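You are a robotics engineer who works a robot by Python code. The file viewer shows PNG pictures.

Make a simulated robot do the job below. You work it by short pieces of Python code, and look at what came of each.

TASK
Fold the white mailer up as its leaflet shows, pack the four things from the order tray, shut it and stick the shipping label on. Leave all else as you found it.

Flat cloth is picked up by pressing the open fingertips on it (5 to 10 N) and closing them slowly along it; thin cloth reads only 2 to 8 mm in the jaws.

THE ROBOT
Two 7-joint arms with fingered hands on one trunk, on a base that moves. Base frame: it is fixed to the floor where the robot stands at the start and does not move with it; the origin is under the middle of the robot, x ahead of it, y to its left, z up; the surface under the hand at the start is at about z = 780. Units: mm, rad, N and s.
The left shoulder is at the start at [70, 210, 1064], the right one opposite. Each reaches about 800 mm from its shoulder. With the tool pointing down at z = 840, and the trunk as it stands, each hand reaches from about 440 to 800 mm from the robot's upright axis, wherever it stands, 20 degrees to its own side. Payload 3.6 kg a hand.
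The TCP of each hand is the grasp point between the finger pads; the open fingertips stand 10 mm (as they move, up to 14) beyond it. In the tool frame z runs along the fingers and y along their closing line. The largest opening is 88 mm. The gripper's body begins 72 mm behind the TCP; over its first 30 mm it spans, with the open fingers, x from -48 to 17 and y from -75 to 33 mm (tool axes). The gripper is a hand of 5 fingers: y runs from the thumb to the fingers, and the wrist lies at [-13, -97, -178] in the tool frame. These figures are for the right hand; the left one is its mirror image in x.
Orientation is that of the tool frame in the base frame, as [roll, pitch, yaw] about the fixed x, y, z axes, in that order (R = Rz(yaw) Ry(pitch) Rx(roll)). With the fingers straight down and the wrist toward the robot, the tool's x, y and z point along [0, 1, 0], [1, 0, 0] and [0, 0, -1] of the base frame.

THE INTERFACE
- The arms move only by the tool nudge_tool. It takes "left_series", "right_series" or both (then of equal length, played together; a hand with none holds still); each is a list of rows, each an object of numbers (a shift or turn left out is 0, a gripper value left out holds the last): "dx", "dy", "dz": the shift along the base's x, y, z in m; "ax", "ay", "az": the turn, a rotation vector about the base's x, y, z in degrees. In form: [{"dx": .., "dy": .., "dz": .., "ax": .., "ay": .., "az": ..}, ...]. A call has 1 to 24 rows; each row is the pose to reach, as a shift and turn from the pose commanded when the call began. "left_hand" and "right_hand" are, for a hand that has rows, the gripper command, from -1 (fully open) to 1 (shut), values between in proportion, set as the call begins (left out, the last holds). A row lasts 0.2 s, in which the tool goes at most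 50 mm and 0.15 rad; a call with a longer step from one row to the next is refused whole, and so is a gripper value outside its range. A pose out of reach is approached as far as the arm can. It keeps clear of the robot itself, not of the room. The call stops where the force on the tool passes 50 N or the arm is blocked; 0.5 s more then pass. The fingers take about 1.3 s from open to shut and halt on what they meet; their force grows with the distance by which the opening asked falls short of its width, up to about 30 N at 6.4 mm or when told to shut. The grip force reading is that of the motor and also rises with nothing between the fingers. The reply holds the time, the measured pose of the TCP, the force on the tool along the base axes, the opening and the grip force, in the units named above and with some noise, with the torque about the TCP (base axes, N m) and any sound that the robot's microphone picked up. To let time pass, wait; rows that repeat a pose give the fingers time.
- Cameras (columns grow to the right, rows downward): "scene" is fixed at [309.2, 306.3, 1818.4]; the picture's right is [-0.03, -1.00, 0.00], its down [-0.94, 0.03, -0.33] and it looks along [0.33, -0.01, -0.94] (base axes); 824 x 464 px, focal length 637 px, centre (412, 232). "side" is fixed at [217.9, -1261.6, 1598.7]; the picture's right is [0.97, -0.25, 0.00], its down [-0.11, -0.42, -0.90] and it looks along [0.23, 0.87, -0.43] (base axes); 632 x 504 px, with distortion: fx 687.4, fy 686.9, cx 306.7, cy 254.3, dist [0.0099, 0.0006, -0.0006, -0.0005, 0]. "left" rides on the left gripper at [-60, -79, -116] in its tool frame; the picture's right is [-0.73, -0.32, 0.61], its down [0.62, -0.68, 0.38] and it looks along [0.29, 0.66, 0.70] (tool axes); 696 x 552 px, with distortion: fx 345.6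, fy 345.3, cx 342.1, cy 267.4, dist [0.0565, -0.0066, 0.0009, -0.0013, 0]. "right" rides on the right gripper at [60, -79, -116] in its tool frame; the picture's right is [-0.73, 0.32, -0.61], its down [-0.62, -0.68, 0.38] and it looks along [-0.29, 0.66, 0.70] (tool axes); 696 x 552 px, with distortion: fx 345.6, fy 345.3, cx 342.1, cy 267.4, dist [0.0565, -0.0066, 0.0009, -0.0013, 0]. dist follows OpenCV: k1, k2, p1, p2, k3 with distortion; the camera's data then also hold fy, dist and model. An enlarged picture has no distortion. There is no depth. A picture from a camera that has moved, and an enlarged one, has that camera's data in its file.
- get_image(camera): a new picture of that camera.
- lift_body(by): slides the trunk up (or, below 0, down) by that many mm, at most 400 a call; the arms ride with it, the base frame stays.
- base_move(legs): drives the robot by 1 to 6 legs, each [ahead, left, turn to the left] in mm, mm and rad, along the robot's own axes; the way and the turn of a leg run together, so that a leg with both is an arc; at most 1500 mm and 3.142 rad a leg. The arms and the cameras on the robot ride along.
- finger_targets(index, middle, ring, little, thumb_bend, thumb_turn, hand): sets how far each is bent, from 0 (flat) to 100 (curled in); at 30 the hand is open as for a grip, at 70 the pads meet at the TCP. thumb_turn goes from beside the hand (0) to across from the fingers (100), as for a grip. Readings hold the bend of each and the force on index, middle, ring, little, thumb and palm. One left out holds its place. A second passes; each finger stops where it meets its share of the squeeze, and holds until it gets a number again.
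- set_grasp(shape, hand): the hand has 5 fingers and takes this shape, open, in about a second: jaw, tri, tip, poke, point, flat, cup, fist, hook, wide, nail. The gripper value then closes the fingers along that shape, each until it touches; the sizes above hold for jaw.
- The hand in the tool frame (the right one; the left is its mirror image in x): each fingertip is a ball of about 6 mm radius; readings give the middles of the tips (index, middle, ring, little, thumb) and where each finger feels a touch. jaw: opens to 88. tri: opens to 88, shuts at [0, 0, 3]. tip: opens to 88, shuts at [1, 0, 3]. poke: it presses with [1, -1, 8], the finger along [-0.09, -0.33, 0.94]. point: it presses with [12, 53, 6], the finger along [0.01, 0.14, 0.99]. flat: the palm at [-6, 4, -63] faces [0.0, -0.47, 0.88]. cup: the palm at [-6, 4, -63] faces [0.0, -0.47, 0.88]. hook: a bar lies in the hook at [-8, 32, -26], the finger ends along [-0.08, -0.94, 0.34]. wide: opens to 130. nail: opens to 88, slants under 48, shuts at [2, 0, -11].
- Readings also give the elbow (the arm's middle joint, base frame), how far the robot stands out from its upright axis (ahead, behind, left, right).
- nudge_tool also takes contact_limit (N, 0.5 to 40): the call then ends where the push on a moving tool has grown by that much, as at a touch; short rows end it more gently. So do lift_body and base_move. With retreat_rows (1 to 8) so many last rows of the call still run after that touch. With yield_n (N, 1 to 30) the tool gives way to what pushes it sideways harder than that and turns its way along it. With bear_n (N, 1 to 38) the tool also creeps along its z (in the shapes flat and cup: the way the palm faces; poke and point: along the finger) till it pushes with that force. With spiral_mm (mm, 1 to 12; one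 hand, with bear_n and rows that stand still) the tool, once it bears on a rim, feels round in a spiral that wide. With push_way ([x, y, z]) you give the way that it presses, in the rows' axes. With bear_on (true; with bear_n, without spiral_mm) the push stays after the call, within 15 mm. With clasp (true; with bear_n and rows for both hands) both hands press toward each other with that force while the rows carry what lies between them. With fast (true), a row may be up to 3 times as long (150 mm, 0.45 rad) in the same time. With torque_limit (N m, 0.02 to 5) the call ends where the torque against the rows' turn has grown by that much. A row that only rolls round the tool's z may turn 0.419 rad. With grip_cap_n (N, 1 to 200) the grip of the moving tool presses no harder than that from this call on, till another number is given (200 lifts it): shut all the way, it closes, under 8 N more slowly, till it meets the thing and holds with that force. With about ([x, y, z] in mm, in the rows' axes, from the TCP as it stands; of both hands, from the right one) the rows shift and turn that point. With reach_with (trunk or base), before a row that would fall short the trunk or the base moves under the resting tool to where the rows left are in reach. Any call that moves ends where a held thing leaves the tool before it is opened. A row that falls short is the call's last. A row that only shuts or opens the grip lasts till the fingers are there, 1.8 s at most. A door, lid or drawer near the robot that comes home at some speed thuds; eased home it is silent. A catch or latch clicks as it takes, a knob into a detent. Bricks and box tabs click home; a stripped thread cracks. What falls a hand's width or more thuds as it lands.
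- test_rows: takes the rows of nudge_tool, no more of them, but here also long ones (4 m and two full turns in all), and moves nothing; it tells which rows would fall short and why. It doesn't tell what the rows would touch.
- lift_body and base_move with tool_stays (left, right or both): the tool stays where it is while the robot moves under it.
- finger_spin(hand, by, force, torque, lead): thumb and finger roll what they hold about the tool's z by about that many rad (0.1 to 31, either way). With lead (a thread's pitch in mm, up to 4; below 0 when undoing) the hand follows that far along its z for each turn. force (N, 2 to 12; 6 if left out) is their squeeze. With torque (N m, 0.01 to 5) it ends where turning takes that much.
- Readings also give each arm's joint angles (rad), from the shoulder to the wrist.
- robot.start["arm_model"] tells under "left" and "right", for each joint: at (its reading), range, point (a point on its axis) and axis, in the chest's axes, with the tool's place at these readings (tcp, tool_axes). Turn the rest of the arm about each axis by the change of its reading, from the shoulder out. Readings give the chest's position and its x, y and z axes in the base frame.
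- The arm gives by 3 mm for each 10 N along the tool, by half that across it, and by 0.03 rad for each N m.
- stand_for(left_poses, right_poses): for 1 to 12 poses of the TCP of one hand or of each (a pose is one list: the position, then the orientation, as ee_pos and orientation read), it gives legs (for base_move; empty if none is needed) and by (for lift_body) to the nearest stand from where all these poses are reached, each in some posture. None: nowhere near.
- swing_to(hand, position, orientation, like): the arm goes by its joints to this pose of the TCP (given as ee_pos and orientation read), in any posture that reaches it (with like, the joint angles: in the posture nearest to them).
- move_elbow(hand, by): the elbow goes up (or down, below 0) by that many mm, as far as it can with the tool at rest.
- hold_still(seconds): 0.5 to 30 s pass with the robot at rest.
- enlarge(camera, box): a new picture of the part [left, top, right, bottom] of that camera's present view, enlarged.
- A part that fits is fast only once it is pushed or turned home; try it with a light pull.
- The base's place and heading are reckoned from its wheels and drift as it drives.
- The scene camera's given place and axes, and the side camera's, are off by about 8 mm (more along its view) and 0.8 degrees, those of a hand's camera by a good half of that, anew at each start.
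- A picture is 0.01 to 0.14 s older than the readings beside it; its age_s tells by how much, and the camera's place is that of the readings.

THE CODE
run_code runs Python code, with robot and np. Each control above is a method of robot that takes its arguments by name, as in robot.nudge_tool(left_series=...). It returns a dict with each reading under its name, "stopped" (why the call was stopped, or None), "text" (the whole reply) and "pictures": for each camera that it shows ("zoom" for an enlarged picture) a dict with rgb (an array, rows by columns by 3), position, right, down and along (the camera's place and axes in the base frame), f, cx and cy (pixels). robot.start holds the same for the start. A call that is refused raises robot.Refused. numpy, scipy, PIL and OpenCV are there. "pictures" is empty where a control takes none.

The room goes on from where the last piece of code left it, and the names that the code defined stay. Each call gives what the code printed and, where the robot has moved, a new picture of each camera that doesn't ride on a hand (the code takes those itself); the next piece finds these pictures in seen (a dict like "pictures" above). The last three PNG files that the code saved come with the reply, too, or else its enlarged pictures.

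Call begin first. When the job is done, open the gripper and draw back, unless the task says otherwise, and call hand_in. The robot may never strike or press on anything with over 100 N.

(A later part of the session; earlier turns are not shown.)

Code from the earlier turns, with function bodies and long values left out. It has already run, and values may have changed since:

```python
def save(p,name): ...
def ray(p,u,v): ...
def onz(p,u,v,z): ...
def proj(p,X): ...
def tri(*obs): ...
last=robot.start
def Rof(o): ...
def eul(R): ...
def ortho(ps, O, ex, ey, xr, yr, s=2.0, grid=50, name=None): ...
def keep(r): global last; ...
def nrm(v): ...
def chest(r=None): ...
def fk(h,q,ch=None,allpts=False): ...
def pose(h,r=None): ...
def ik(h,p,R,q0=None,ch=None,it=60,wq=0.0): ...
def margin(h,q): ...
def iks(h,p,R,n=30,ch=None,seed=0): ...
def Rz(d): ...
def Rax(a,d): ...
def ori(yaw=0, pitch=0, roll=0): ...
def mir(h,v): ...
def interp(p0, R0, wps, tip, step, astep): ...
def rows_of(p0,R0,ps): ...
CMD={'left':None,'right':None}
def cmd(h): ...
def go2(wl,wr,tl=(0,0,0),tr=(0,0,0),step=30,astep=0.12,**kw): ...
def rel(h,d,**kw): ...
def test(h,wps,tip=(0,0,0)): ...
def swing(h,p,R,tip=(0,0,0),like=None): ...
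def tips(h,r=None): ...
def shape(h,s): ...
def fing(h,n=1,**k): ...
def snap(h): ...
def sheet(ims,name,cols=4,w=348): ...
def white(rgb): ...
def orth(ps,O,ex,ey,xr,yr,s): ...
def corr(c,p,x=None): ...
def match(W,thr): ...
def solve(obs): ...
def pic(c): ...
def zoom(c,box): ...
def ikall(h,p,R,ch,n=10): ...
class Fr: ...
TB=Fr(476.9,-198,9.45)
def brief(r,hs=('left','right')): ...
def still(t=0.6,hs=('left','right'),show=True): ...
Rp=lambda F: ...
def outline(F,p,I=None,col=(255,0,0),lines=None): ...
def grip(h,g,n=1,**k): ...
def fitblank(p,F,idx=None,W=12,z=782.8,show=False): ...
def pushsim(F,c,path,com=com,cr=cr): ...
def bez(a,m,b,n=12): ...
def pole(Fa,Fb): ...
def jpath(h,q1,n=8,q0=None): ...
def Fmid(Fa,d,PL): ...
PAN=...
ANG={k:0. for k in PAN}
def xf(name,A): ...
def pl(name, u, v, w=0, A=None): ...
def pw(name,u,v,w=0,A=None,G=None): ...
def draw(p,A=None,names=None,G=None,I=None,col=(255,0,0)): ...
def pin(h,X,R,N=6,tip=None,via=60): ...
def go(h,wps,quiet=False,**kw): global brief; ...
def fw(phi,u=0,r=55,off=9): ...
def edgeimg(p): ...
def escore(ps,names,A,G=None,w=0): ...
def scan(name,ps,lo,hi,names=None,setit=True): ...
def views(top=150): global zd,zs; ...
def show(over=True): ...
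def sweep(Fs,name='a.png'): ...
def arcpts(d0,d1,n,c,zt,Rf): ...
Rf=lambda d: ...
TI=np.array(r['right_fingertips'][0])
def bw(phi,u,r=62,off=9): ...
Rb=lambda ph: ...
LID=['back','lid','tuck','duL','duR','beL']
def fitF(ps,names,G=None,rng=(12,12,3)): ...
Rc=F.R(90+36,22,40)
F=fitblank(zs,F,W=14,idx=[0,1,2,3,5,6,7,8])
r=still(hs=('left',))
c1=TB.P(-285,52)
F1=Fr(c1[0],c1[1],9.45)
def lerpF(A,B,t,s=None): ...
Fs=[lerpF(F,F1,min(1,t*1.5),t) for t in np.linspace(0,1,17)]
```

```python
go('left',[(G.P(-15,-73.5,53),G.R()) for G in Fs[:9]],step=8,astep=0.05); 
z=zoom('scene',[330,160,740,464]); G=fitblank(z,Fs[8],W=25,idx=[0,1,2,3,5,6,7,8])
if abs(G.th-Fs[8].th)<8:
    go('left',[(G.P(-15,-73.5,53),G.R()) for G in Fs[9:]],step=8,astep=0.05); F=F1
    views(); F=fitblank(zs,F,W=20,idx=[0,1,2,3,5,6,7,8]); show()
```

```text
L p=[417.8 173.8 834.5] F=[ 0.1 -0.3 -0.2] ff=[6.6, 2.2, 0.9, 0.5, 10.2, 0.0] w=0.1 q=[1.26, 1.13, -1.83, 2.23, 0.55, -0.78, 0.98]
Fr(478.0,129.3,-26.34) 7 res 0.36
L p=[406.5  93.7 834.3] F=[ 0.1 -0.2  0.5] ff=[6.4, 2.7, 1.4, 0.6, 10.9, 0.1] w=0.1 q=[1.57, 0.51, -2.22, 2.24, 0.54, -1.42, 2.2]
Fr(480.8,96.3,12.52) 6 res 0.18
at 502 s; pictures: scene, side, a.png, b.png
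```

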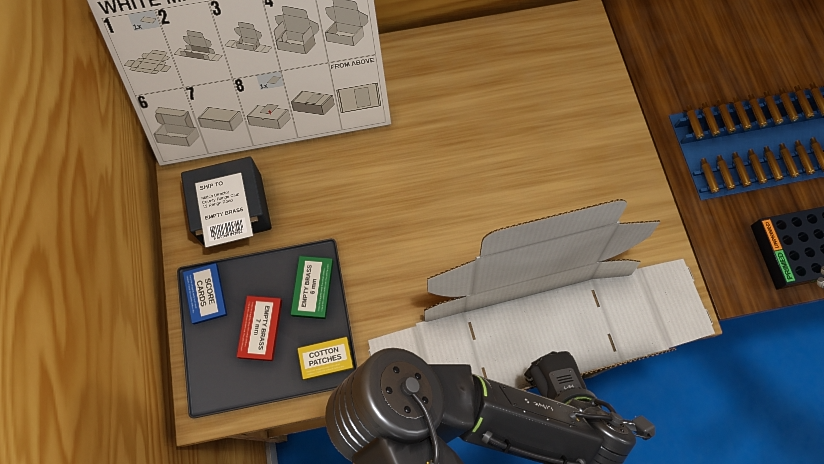

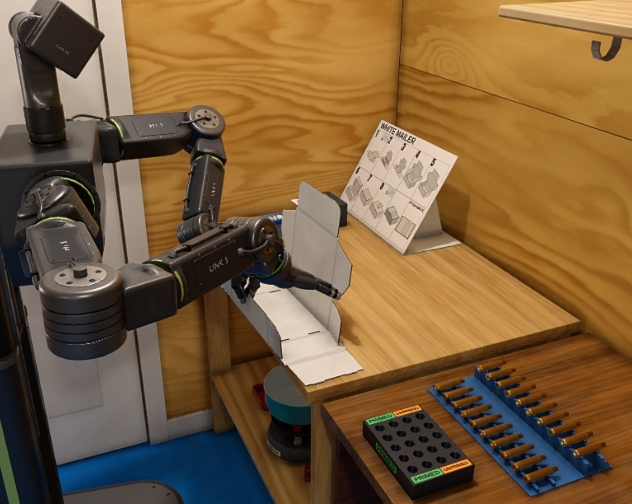

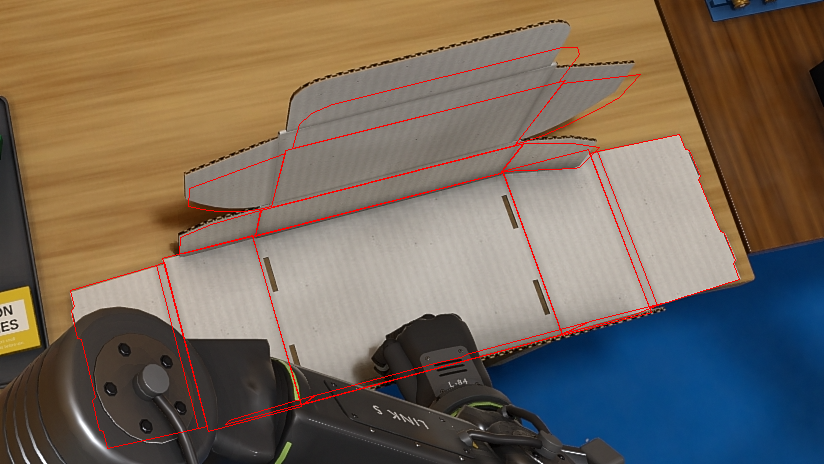

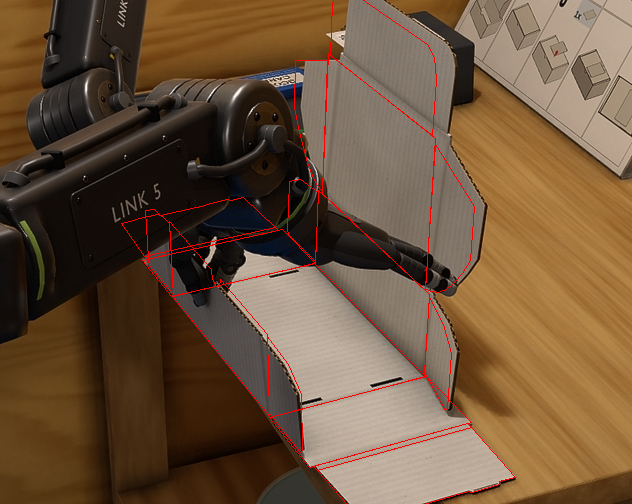

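```python
grip('left',-0.2); grip('left',-0.2)
rel('left',[0,0,70],step=10,quiet=True)
go('left',(F.P(-200,-40,190),F.R(-45,0)),quiet=True)
def measure(keys=('front','back')):
    global F
    views(); F=fitblank(zs,F,W=12,idx=[0,1,2,3,5,6,7,8])
    scan('front',[zd,zs],70,100,['front','feL','feR']); scan('back',[zd,zs],70,98,['back','beL']); scan('lid',[zd,zs],-15,15,['lid','tuck','duL','duR'])
measure(); still(20,show=False); measure(); show()
```

```text
Fr(479.6,96.3,12.70) 7 res 0.15
front [(86, 161), (71, -2), (100, -25)]
back [(85, 27), (70, 1), (98, -9)]
lid [(-1, 230), (15, 35), (-15, 33)]
Fr(479.6,96.2,12.70) 7 res 0.07
front [(86, 163), (100, -24)]
back [(85, 25), (72, 1), (98, -9)]
lid [(-1, 231), (15, 39), (-15, 37)]
at 529 s; pictures: scene, side, a.png, b.png
```

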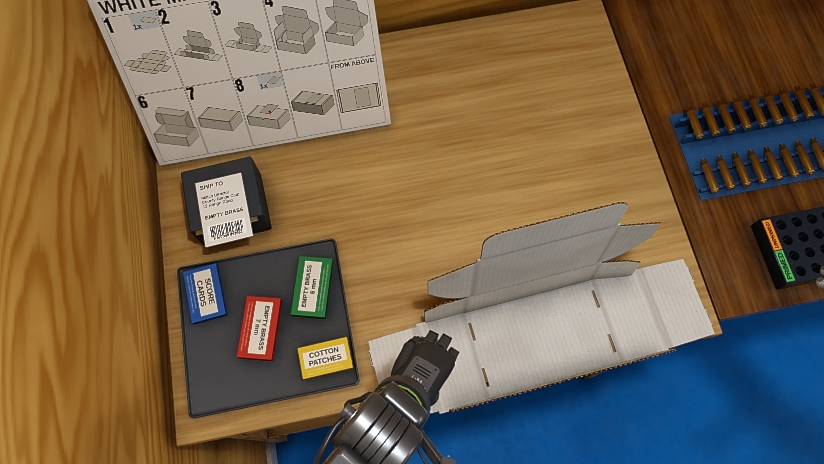

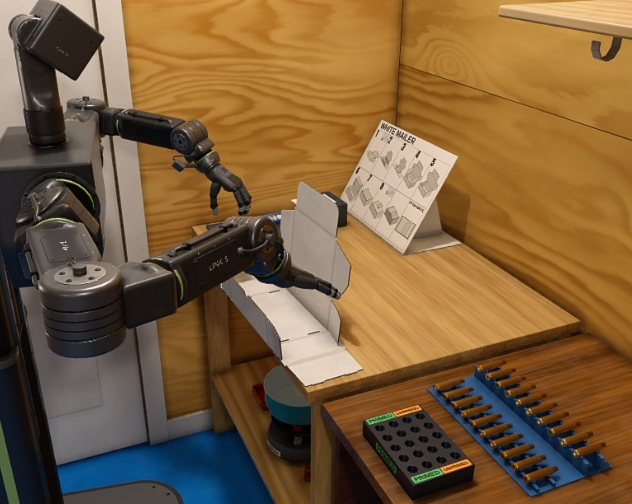

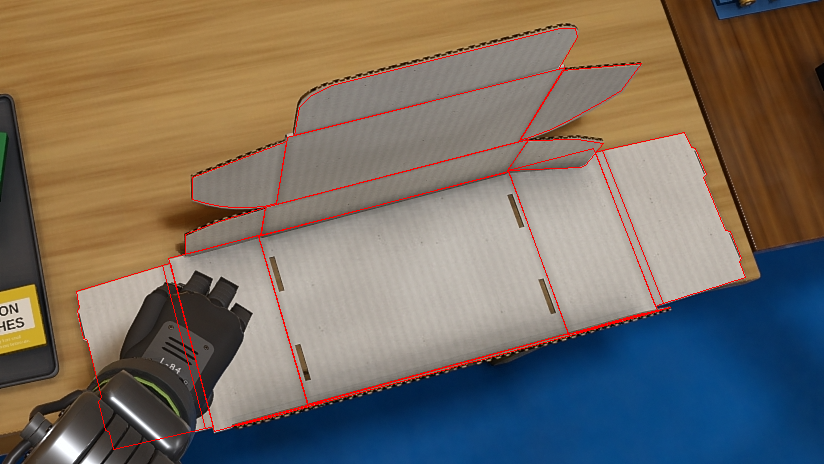

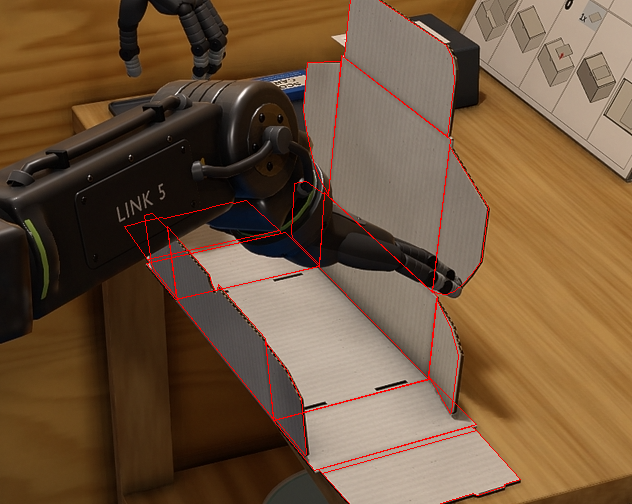

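```python
ANG['lid']=0
def pin2(h,X,R,N=11,via=130):
    X=np.array(X,float)
    go(h,[(X+[0,0,via],R),(X+[0,0,18],R)],quiet=True,step=20)
    r=go(h,(X+[0,0,0],R),step=2,contact_limit=2,quiet=True)
    r=keep(robot.nudge_tool(**{h+'_series':[{'dx':0}]*8},bear_n=N,bear_on=True)); CMD[h]=None; brief(r,(h,)); return r
def unpin(h,dz=12):
    CMD[h]=None; return rel(h,[0,0,dz],step=3,quiet=True)
grip('left',-1);r=grip('left',-1)
pin2('left',F.P(-15,-8),F.R(-68,1.0))
def longfinger(h):
    shape(h,'point'); shape(h,'point'); r=fing(h,2,index=0); print(r[h+'_fingertips']); return np.array(r[h+'_fingertips'][0])
TI=longfinger('right')
def ear(n,al,r=48,z=40,off=9):
    s=1 if n[2]=='R' else -1; v=(-72-z) if n[0]=='f' else (72+z)
    return pw(n,s*(111+r),v,-off,{n:al})
Re=lambda al:F.R(55+al*0.17,0,0)
W=[(F.P(200,-130,120),Re(0)),(ear('feR',-25),Re(0))]+[(ear('feR',a),Re(a)) for a in range(-10,131,20)]
r=test('right',W,tip=TI)
```

```text
L p=[468.  109.6 791. ] F=[-1.   1.2  9.6] ff=[0.0, 10.6, 0.0, 0.0, 1.8, 0.0] w=85.9 q=[1.41, 0.8, -2.07, 1.84, 0.93, -0.36, 0.45]
[[10.0, 81.4, -20.4], [-8.0, -5.4, -48.1], [-19.9, -8.0, -53.6], [-31.4, -7.9, -56.1], [14.9, 25.6, -23.7]]
every row is in reach
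right fingertips at the last pose, as now bent (base frame): [[466.0, 3.0, 825.0], [484.0, -84.0, 853.0], [497.0, -86.0, 858.0], [507.0, -86.0, 861.0], [461.0, -52.0, 828.0]]
at 548 s; pictures: scene, side
```

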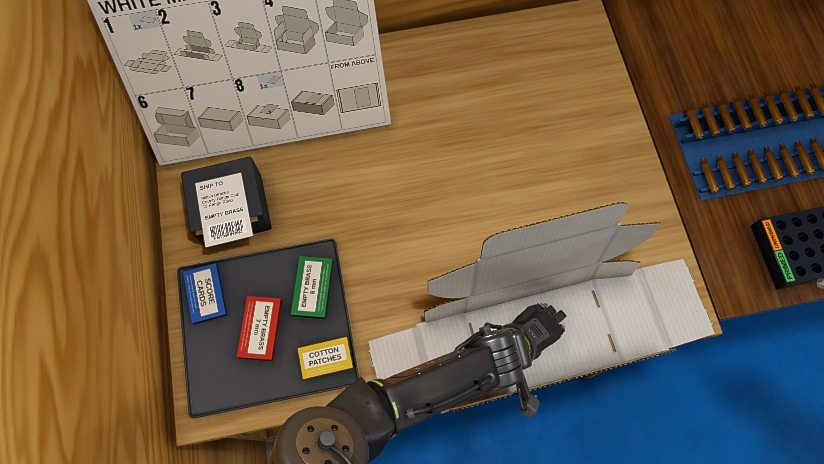

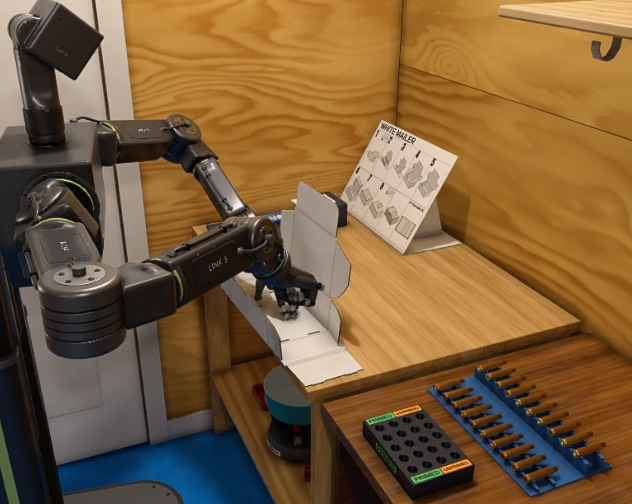

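```python
def balance(h,N=11,n=2):
    for k in range(n):
        ff=last[h+'_finger forces']; d=(sum(ff[:4])-ff[4])
        if abs(d)<0.35*N: break
        p,R=pose(h); a=R[:,0]*np.clip(d*0.09,-1.0,1.0)
        r=keep(robot.nudge_tool(**{h+'_series':[dict(ax=float(-a[0]),ay=float(-a[1]),az=float(-a[2]))]*6},bear_n=N,bear_on=True)); CMD[h]=None
    brief(last,(h,))
balance('left')
go('right',W[:2],tip=TI,step=20,quiet=True)
go('right',[(ear('feR',a),Re(a)) for a in range(-10,131,10)],tip=TI,step=6,quiet=True); r=still(); print(r.get('right_touch'))
views(); scan('feR',[zs,zd],100,140); show()
go('right',[(ear('feR',a),Re(a)) for a in (120,105,90,75)],tip=TI,step=6,quiet=True)
go('right',[(F.P(200,-40,60),Re(90))],tip=TI,step=15,quiet=True)
views(); F=fitblank(zs,F,W=12,idx=[0,1,2,3,5,6,7,8]); scan('feR',[zs,zd],70,115); draw(zs).save('c.png')
```

```text
L p=[467.8 110.3 790.6] F=[-2.   2.2 10.4] ff=[0.0, 6.9, 0.0, 0.0, 3.1, 0.0] w=82.2 q=[1.41, 0.8, -2.08, 1.84, 0.94, -0.36, 0.45]
L p=[470.1 109.9 791.4] F=[ 1.1 -0.6 12. ] ff=[0.0, 8.5, 0.0, 0.0, 3.9, 0.0] w=78.4 q=[1.42, 0.8, -2.08, 1.84, 0.94, -0.38, 0.45]
R p=[476.4 -78.  805.4] F=[ 0.3 -0.3  0.1] ff=[0.8, 0.0, 0.0, 0.1, 0.0, 0.0] w=46.1 q=[1.38, 0.67, -1.92, 1.6, 1.97, -0.62, -0.95]
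[[6.1, 92.2, -28.0], None, None, None, None]
feR [(119, 18), (107, 0)]
Fr(481.9,96.8,13.71) 3 res 0.22
feR [(93, 15), (102, 5), (70, -6)]
at 565 s; pictures: scene, side, a.png, b.png, c.png
```

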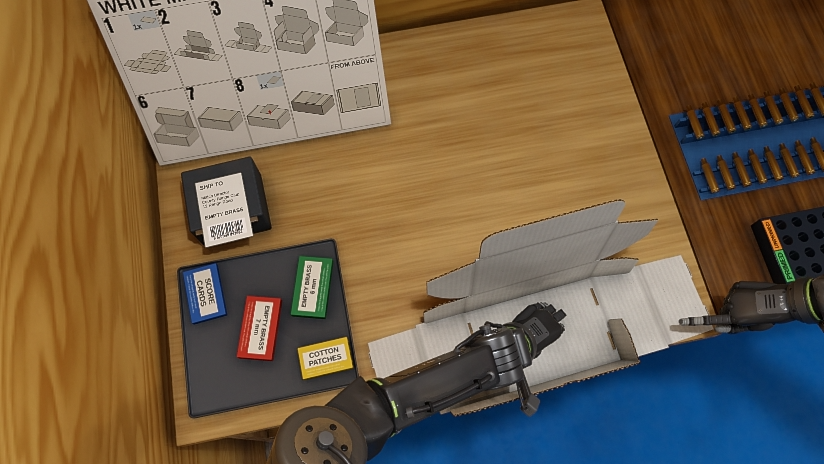

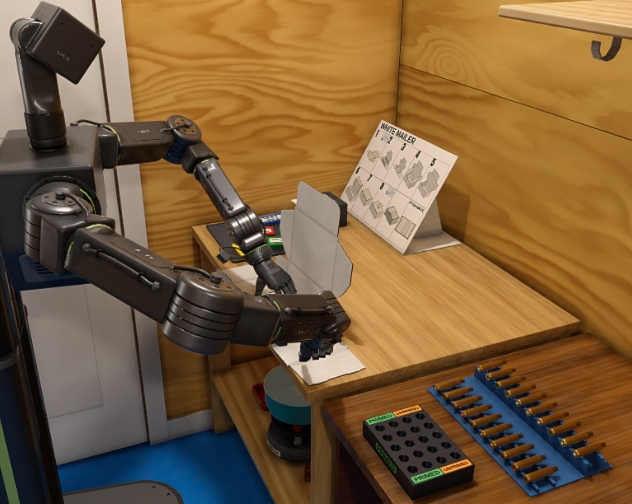

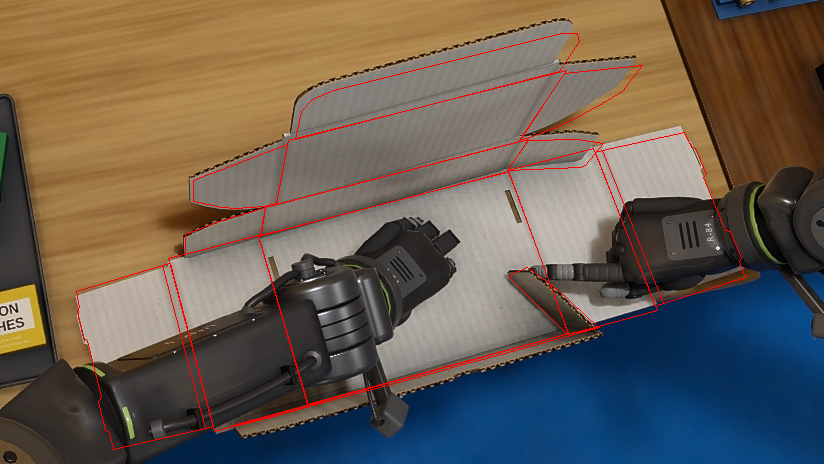

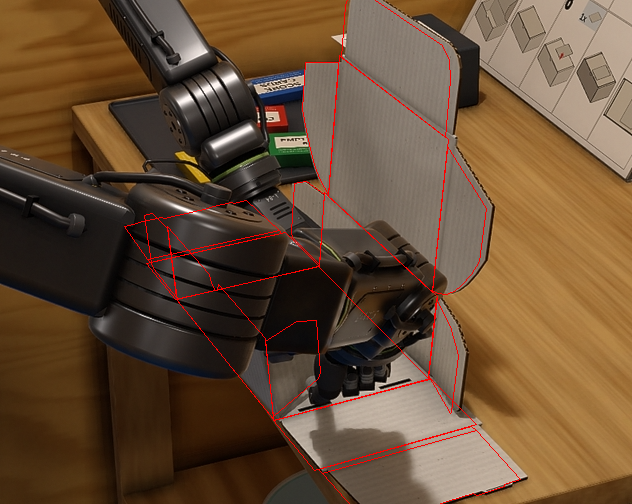

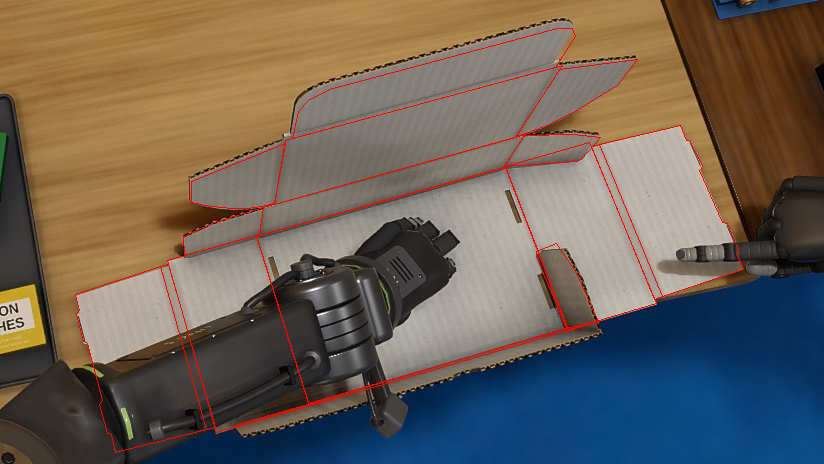

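```python
scan('front',[zs],70,100,['front','feL']); scan('back',[zs,zd],70,98,['back','beL','lid','tuck','duL','duR']); scan('feR',[zs],70,115); scan('beR',[zs,zd],-10,40)
Re=lambda al:F.R(76-max(0,al-20)*0.12,0,0)
W=[(F.P(215,40,50),Re(0)),(F.P(215,100,45),Re(0)),(ear('beR',-12,50),Re(0))]+[(ear('beR',a,49),Re(a)) for a in range(0,134,10)]
r=test('right',W,tip=TI)
if 'every row' in r['text']:
    go('right',W[:3],tip=TI,step=12,quiet=True)
    go('right',W[3:],tip=TI,step=6,quiet=True); r=still(); print(r.get('right_touch'))
    views(); scan('back',[zs,zd],70,98,['back','beL','lid','tuck','duL','duR']); scan('beR',[zs],100,140); draw(zs).save('a.png')
    go('right',[(ear('beR',a),Re(a)) for a in (120,105,90,75)],tip=TI,step=6,quiet=True)
    go('right',[(F.P(210,10,60),Re(90))],tip=TI,step=15,quiet=True)
    views(); F=fitblank(zs,F,W=12,idx=[0,1,2,3,5,6,7,8]); scan('back',[zs,zd],70,98,['back','beL','lid','tuck','duL','duR']); scan('beR',[zs],70,115); draw(zs).save('c.png')
```

```text
front [(80, 55), (88, 31), (70, -1)]
back [(84, 224), (97, 36), (76, 35)]
feR [(92, 13), (103, 0)]
beR [(12, 16), (-6, 8), (-10, 8)]
right hand would fall short: row 2, 3 (row 2: the arm is stretched; short by 13.0 mm and 0.0 rad; another posture of the arm reaches the last pose; with reach_with the robot looks for a place from which the rows are in reach)
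right fingertips at the last pose, as now bent (base frame): [[534.0, 19.0, 827.0], [531.0, -69.0, 854.0], [543.0, -74.0, 859.0], [553.0, -77.0, 863.0], [516.0, -33.0, 829.0]]
at 567 s; pictures: scene, side
```

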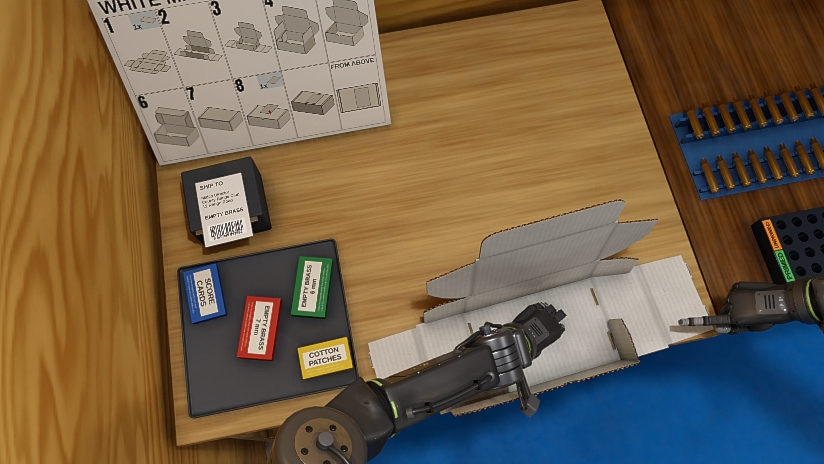

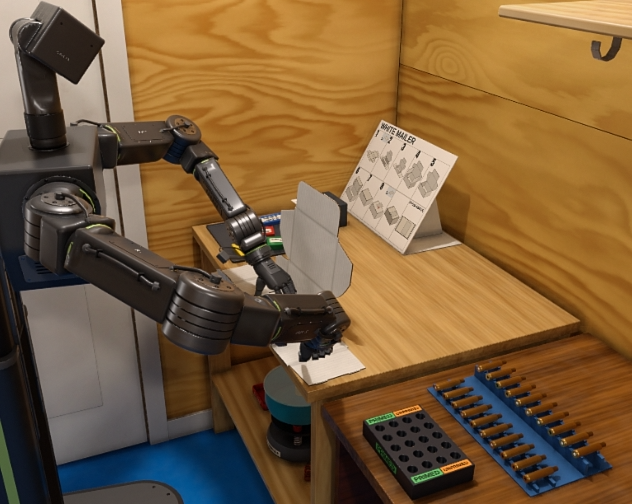

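```python
Re=lambda al:F.R(66,0,0)
W=[(F.P(200,40,48),Re(0)),(F.P(198,84,45),Re(0)),(ear('beR',-6,50),Re(0))]+[(ear('beR',a,49),Re(a)) for a in range(4,135,10)]
r=test('right',W,tip=TI)
if 'every row' in r['text']:
    go('right',W[:3],tip=TI,step=10,quiet=True)
    go('right',W[3:],tip=TI,step=6,quiet=True); r=still(); print(r.get('right_touch'))
    views(); scan('back',[zs,zd],65,98,['back','beL','lid','tuck','duL','duR']); scan('beR',[zs],100,140); draw(zs).save('a.png')
    go('right',[(ear('beR',a),Re(a)) for a in (120,105,90,75)],tip=TI,step=6,quiet=True)
    go('right',[(F.P(210,10,60),Re(90))],tip=TI,step=15,quiet=True)
    views(); F=fitblank(zs,F,W=12,idx=[0,1,2,3,5,6,7,8]); scan('back',[zs,zd],65,98,['back','beL','lid','tuck','duL','duR']); scan('beR',[zs],70,115); draw(zs).save('c.png')
```

```text
every row is in reach
right fingertips at the last pose, as now bent (base frame): [[535.0, 23.0, 827.0], [537.0, -66.0, 854.0], [549.0, -70.0, 859.0], [559.0, -72.0, 862.0], [520.0, -31.0, 829.0]]
L p=[469.5 110.  791.7] F=[ 1.1  0.6 10.7] ff=[0.0, 7.9, 0.1, 0.0, 5.0, 0.0] w=77.5 q=[1.42, 0.81, -2.07, 1.85, 0.95, -0.38, 0.44]
R p=[530.2 -59.9 806.7] F=[-0.5 -0.8  0.1] ff=[0.9, 0.0, 0.1, 0.0, 0.0, 0.0] w=38.4 q=[1.4, 0.54, -1.93, 1.41, 2.01, -0.58, -0.84]
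[[4.8, 85.0, -17.6], None, None, None, None]
back [(77, 235), (98, 19), (89, 7)]
beR [(126, 20), (135, 7), (107, 0)]
Fr(481.5,96.7,13.71) 3 res 0.1
back [(76, 250), (98, 17)]
beR [(92, 17), (103, 3), (72, -12)]
at 586 s; pictures: scene, side, a.png, c.png
```

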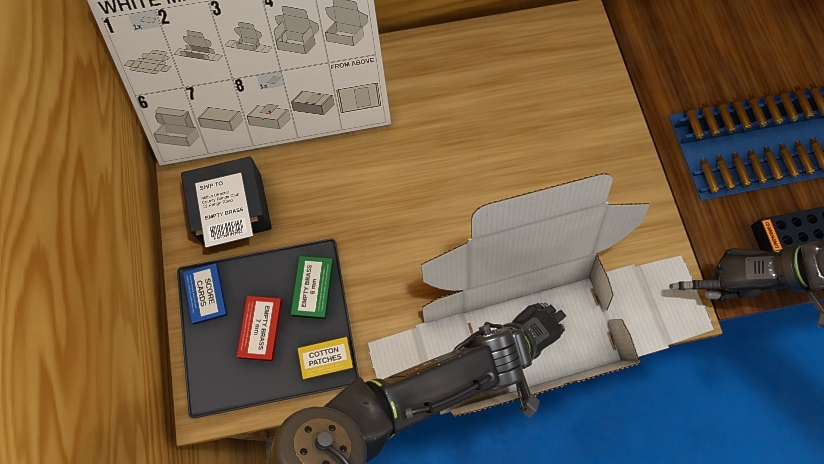

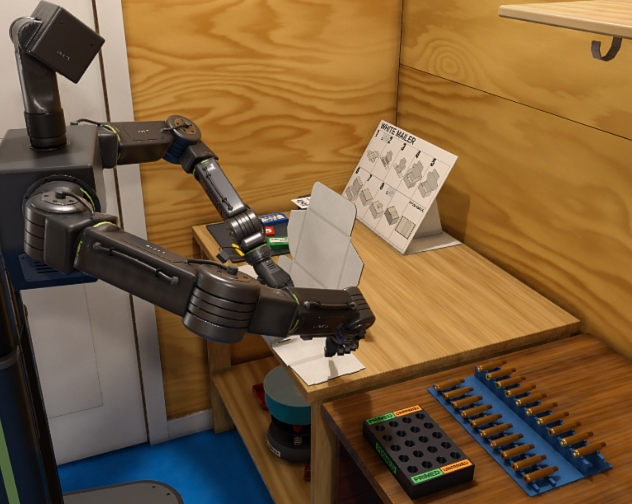

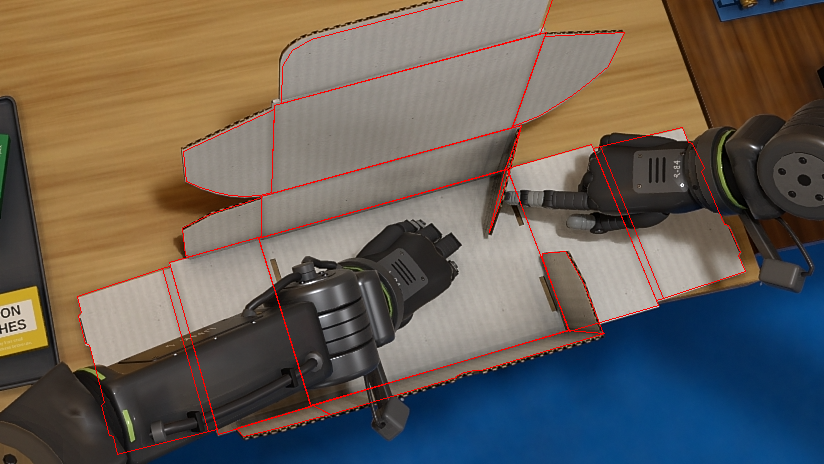

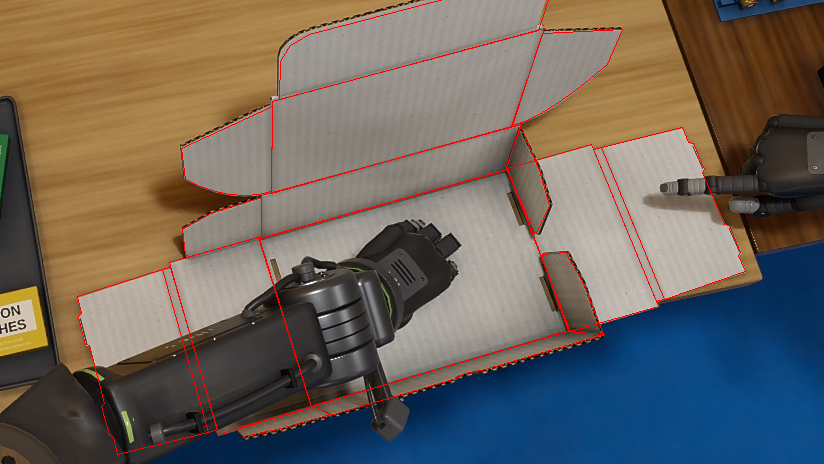

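```python
R=F.R(45,8,0)
go('right',[(F.P(215,-60,70),Re(0)),(F.P(190,-135,60),R),(fw(65,70,55),R)],tip=TI,step=15,quiet=True)
for ph in (86,94):
    go('right',[(fw(ph,70,55),R)],tip=TI,step=3,quiet=True); r=still(1.0,('right',))
    views(); scan('front',[zs],70,100,['front','feL','feR'])
go('right',[(fw(65,70,55),R)],tip=TI,step=3,quiet=True); still(1.0,show=False)
views(); scan('front',[zs],70,100,['front','feL','feR']); draw(zs).save('a.png')
```

```text
R p=[381.5 -64.5 803.4] F=[-0.3  0.1 -0. ] ff=[0.1, 0.0, 0.0, 0.1, 0.0, 0.0] w=40.0 q=[0.99, 0.92, -1.69, 2.16, 0.53, -0.6, 0.58]
front [(85, 49)]
R p=[390.3 -62.8 806.4] F=[-1.1 -0.4 -0.2] ff=[0.2, 0.0, 0.0, 0.0, 0.0, 0.0] w=37.6 q=[1.01, 0.91, -1.69, 2.14, 0.56, -0.59, 0.56]
front [(91, 62)]
front [(89, 57), (70, -22)]
at 601 s; pictures: scene, side, a.png
```

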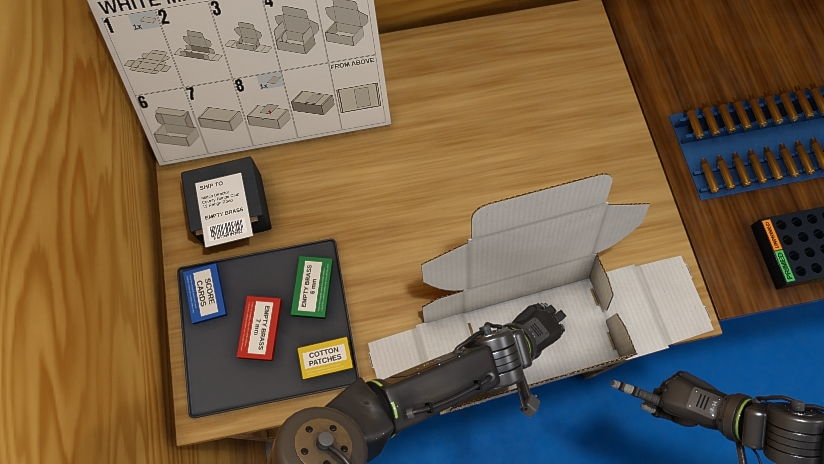

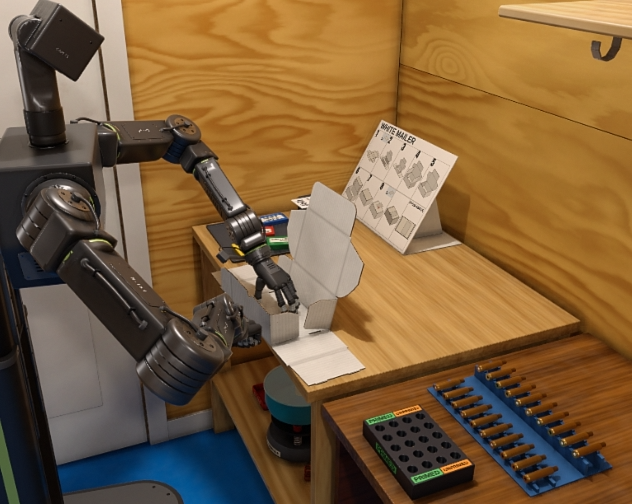

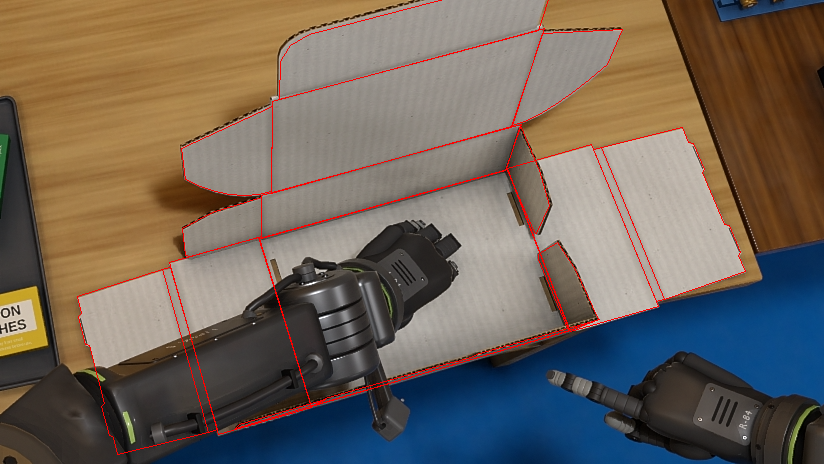

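```python
go('right',[(F.P(160,-160,100),F.R(45,8)),(F.P(230,-60,200),F.R(50,0))],tip=TI,quiet=True)
unpin('left'); go('left',[(F.P(-15,-8,130),F.R(-68,0)),(F.P(-230,-90,170),F.R(-55,0))],quiet=True)
shape('right','jaw'); shape('right','jaw'); grip('right',-1)
TIL=longfinger('left')
views(); F=fitblank(zs,F,W=12,idx=[0,1,2,3,5,6,7,8])
pin2('right',F.P(12,-8),F.R(68,1.8),N=10); balance('right',10)
Re=lambda al:F.R(-55-al*0.17,0,0)
W=[(F.P(-200,-130,120),Re(0)),(ear('feL',-25),Re(0))]+[(ear('feL',a),Re(a)) for a in range(-10,136,10)]+[(ear('feL',134),Re(134))]
r=test('left',W,tip=TIL)
```

```text
[[-10.2, 81.0, -20.8], [8.5, -5.5, -47.8], [20.4, -8.5, -52.8], [32.4, -7.5, -56.8], [-14.8, 26.5, -21.9]]
Fr(481.4,96.7,13.69) 6 res 0.07
R p=[474.9  80.6 790.4] F=[ 0.  -1.   8.1] ff=[0.1, 5.7, 0.0, 0.0, 6.3, 0.0] w=77.5 q=[1.19, 0.28, -1.72, 1.41, 1.45, -0.62, -0.36]
R p=[474.9  80.6 790.4] F=[ 0.  -1.   8.1] ff=[0.1, 5.7, 0.0, 0.0, 6.3, 0.0] w=77.5 q=[1.19, 0.28, -1.72, 1.41, 1.45, -0.62, -0.36]
every row is in reach
left fingertips at the last pose, as now bent (base frame): [[431.0, 170.0, 824.0], [409.0, 256.0, 851.0], [420.0, 264.0, 856.0], [429.0, 268.0, 859.0], [402.0, 217.0, 825.0]]
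at 627 s; pictures: scene, side, 553_zoom.png, 554_zoom.png
```

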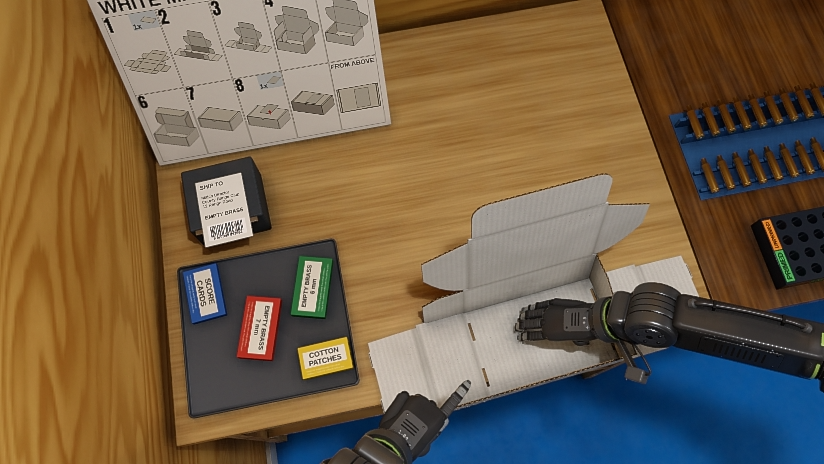

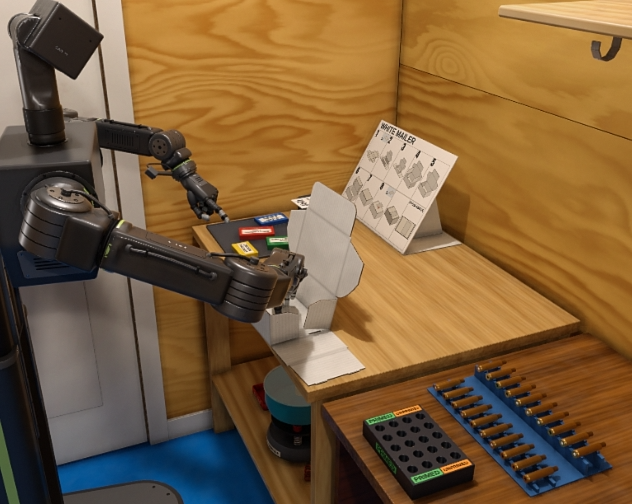

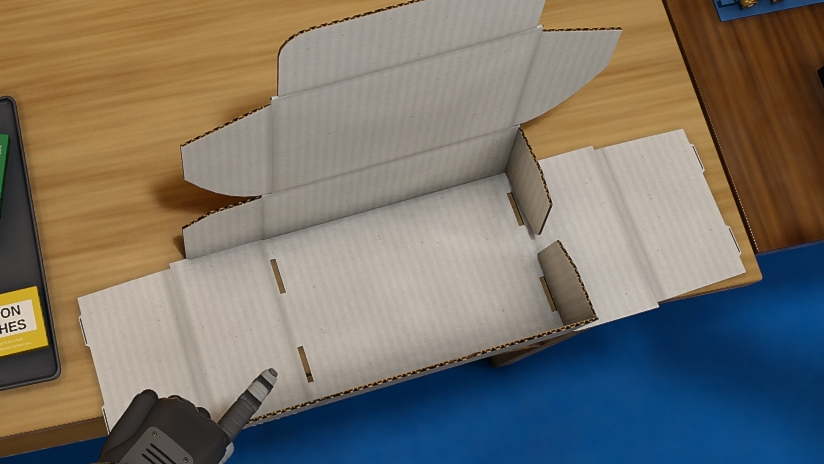

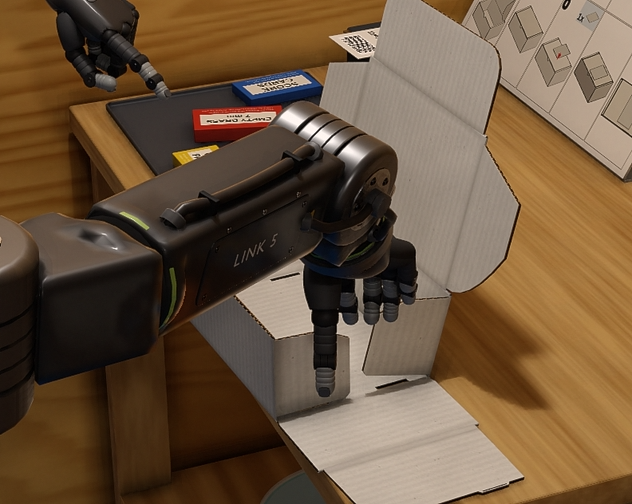

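```python
go('left',W[:2],tip=TIL,step=20,quiet=True)
go('left',W[2:],tip=TIL,step=6,quiet=True); r=still(); 
views(); scan('front',[zs],70,100,['front']); scan('feL',[zs],100,140)
go('left',[(ear('feL',a),Re(a)) for a in (120,105,90,75)],tip=TIL,step=6,quiet=True)
Re=lambda al:F.R(-78+max(0,al-40)*0.12,0,0)
W=[(F.P(-195,-20,55),Re(0)),(F.P(-200,94,52),Re(0)),(ear('beL',-14,50,46),Re(0))]+[(ear('beL',a,49,43),Re(a)) for a in range(-4,137,10)]
r=test('left',W,tip=TIL)
if 'every row' in r['text']:
    go('left',W[:3],tip=TIL,step=10,quiet=True)
    go('left',W[3:],tip=TIL,step=6,quiet=True); r=still()
    views(); scan('back',[zs,zd],65,98,['back','lid','tuck','duL','duR']); scan('beL',[zs],100,140); draw(zs).save('a.png')
    go('left',[(ear('beL',a),Re(a)) for a in (120,105,90,75)],tip=TIL,step=6,quiet=True)
    go('left',[(F.P(-200,10,70),Re(90))],tip=TIL,step=15,quiet=True)
    views(); F=fitblank(zs,F,W=12,idx=[0,1,2,3,5,6,7,8]); scan('back',[zs,zd],65,98,['back','lid','tuck','duL','duR']); scan('front',[zs],70,100,['front']); scan('beL',[zs],70,115);scan('feL',[zs],70,115); draw(zs).save('c.png')
```

```text
L p=[404.9 247.8 802.7] F=[0.6 0.8 0.1] ff=[0.6, 0.0, 0.0, 0.1, 0.0, 0.1] w=38.5 q=[1.45, 1.25, -2.1, 1.96, 1.72, -0.41, -0.68]
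R p=[476.6  83.3 790.7] F=[ 0.2 -1.4  9.8] ff=[0.0, 4.0, 0.0, 0.1, 6.2, 0.1] w=76.9 q=[1.19, 0.29, -1.72, 1.42, 1.45, -0.62, -0.35]
front [(80, 34), (89, 16), (100, 4)]
feL [(125, 18), (105, 0), (140, -4)]
every row is in reach
left fingertips at the last pose, as now bent (base frame): [[504.0, 186.0, 834.0], [466.0, 266.0, 861.0], [475.0, 275.0, 866.0], [483.0, 282.0, 869.0], [467.0, 227.0, 835.0]]
L p=[463.6 255.4 813.9] F=[-0.8  1.1  0.2] ff=[0.9, 0.0, 0.1, 0.0, 0.0, 0.0] w=43.3 q=[1.55, 1.16, -2.15, 1.83, 1.7, -0.37, -0.44]
R p=[476.7  83.4 790.6] F=[ 0.1 -1.1  9.3] ff=[0.0, 2.7, 0.0, 0.1, 6.5, 0.0] w=75.5 q=[1.19, 0.29, -1.72, 1.43, 1.45, -0.63, -0.35]
back [(71, 239), (97, 9), (81, 4)]
beL [(134, 16), (115, 0), (102, -2)]
Fr(482.1,95.9,13.47) 2 res 0.43
back [(75, 233), (98, 13), (88, 3)]
front [(80, 37), (88, 19), (100, 0)]
beL [(94, 20), (88, 7), (72, 0)]
feL [(87, 15)]
at 662 s; pictures: scene, side, a.png, c.png
```

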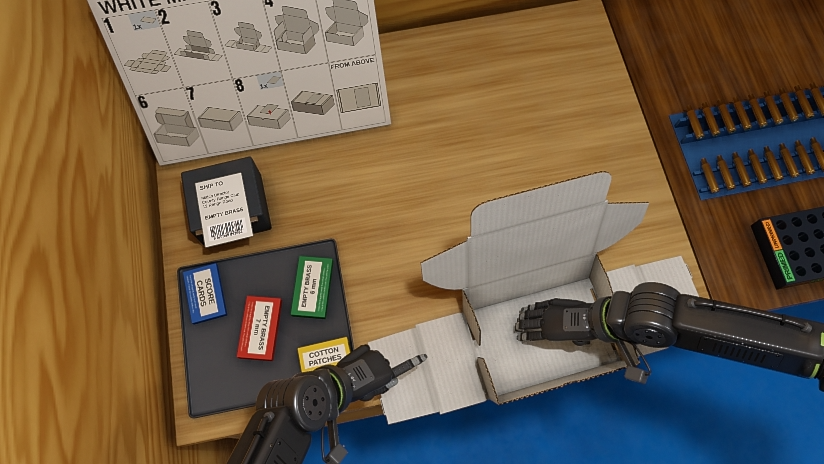

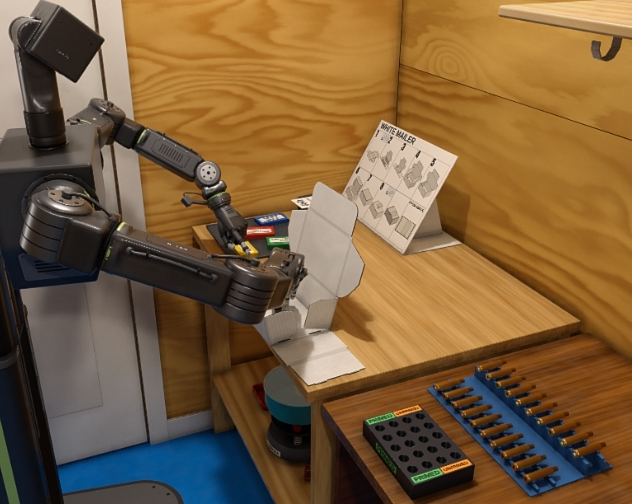

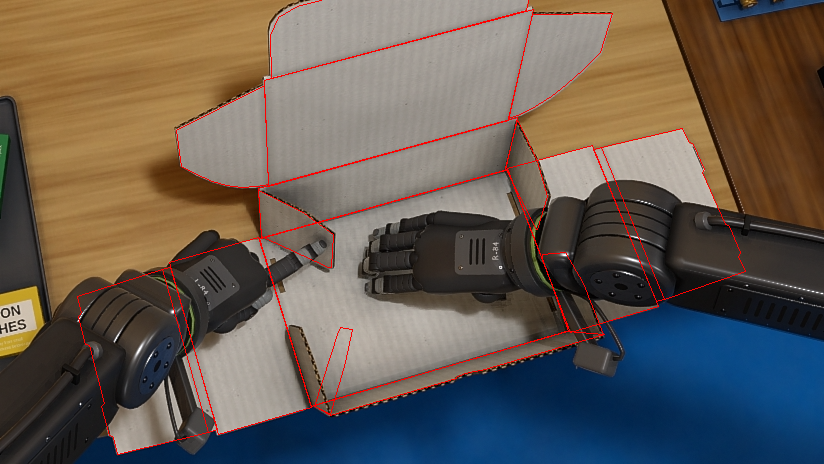

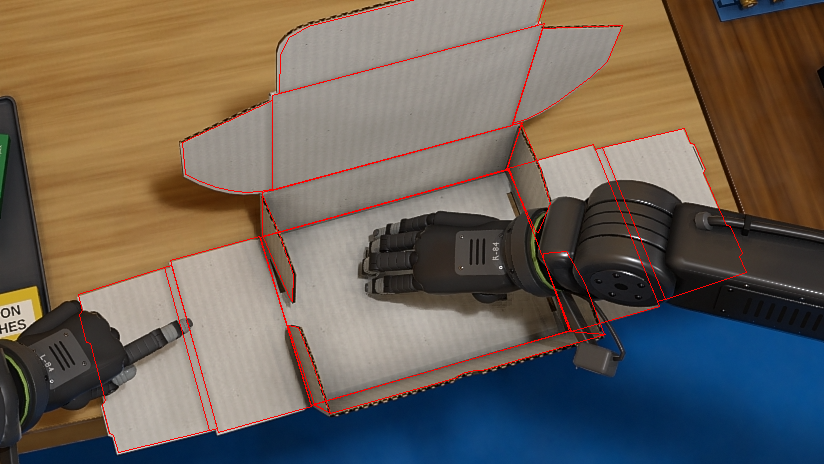

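```python
Re=lambda al:F.R(-78,0,0)
go('left',[(ear('feL',a,49),Re(a)) for a in (60,80,100,120,135,143)],tip=TIL,step=6,quiet=True); still(0.5,show=False)
views(); scan('feL',[zs],100,145)
go('left',[(ear('feL',a),Re(a)) for a in (125,105,90,70)],tip=TIL,step=6,quiet=True)
R=F.R(-92,6,0)
W=[(F.P(-190,-20,60),Re(0)),(F.P(-195,110,58),R),(F.P(-85,110,52),R)]
r=test('left',W,tip=TIL)
go('left',W,tip=TIL,step=12,quiet=True)
go('left',[(bw(ph,-85,55),R) for ph in (75,85,95)],tip=TIL,step=3,quiet=True); still(1.0)
views(); scan('back',[zs,zd],75,98,['back','lid','tuck','duL','duR'])
go('left',[(F.P(-85,105,52),R),(F.P(-200,108,60),R),(F.P(-200,-20,75),Re(0)),(F.P(-190,-130,70),F.R(-50,8)),(fw(65,-70,55),F.R(-45,8))],tip=TIL,step=12,quiet=True)
go('left',[(fw(ph,-70,55),F.R(-45,8)) for ph in (80,93)],tip=TIL,step=3,quiet=True); still(1.0,('left',))
go('left',[(fw(60,-70,55),F.R(-45,8))],tip=TIL,step=3,quiet=True)
views(); F=fitblank(zs,F,W=12,idx=[0,1,2,3,5,6,7,8]); scan('back',[zs,zd],65,98,['back','lid','tuck','duL','duR']); scan('front',[zs],70,100,['front']); scan('beL',[zs],70,115);scan('feL',[zs],70,115); draw(zs).save('a.png'); save(pic('right'),'b.png')
```

```text
feL [(140, 16), (129, 3), (116, 0)]
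every row is in reach
left fingertips at the last pose, as now bent (base frame): [[570.0, 202.0, 836.0], [570.0, 295.0, 853.0], [582.0, 300.0, 857.0], [592.0, 302.0, 860.0], [554.0, 256.0, 830.0]]
L p=[531.8 274.5 808.5] F=[0.3 0.2 0. ] ff=[0.1, 0.0, 0.0, 0.0, 0.0, 0.0] w=40.5 q=[1.22, 0.94, -1.69, 1.22, 2.37, -0.91, -1.55]
R p=[476.4  83.6 790.5] F=[ 1.1 -0.6  9.4] ff=[0.0, 3.5, 0.0, 0.1, 5.8, 0.0] w=75.1 q=[1.18, 0.29, -1.71, 1.42, 1.45, -0.62, -0.36]
back [(91, 161), (98, 24)]
L p=[329.4 193.  807.6] F=[-1.7 -1.6  0.4] ff=[2.0, 0.0, 0.0, 0.1, 0.0, 0.0] w=40.5 q=[1.26, 1.33, -2.2, 2.42, -0.17, -0.68, 1.39]
Fr(481.5,97.2,13.52) 2 res 0.29
back [(88, 206), (98, 51), (81, 38)]
front [(90, 38), (100, 0), (75, 0)]
beL [(95, 16), (85, 4)]
feL [(99, 15)]
at 703 s; pictures: scene, side, a.png, b.png
```

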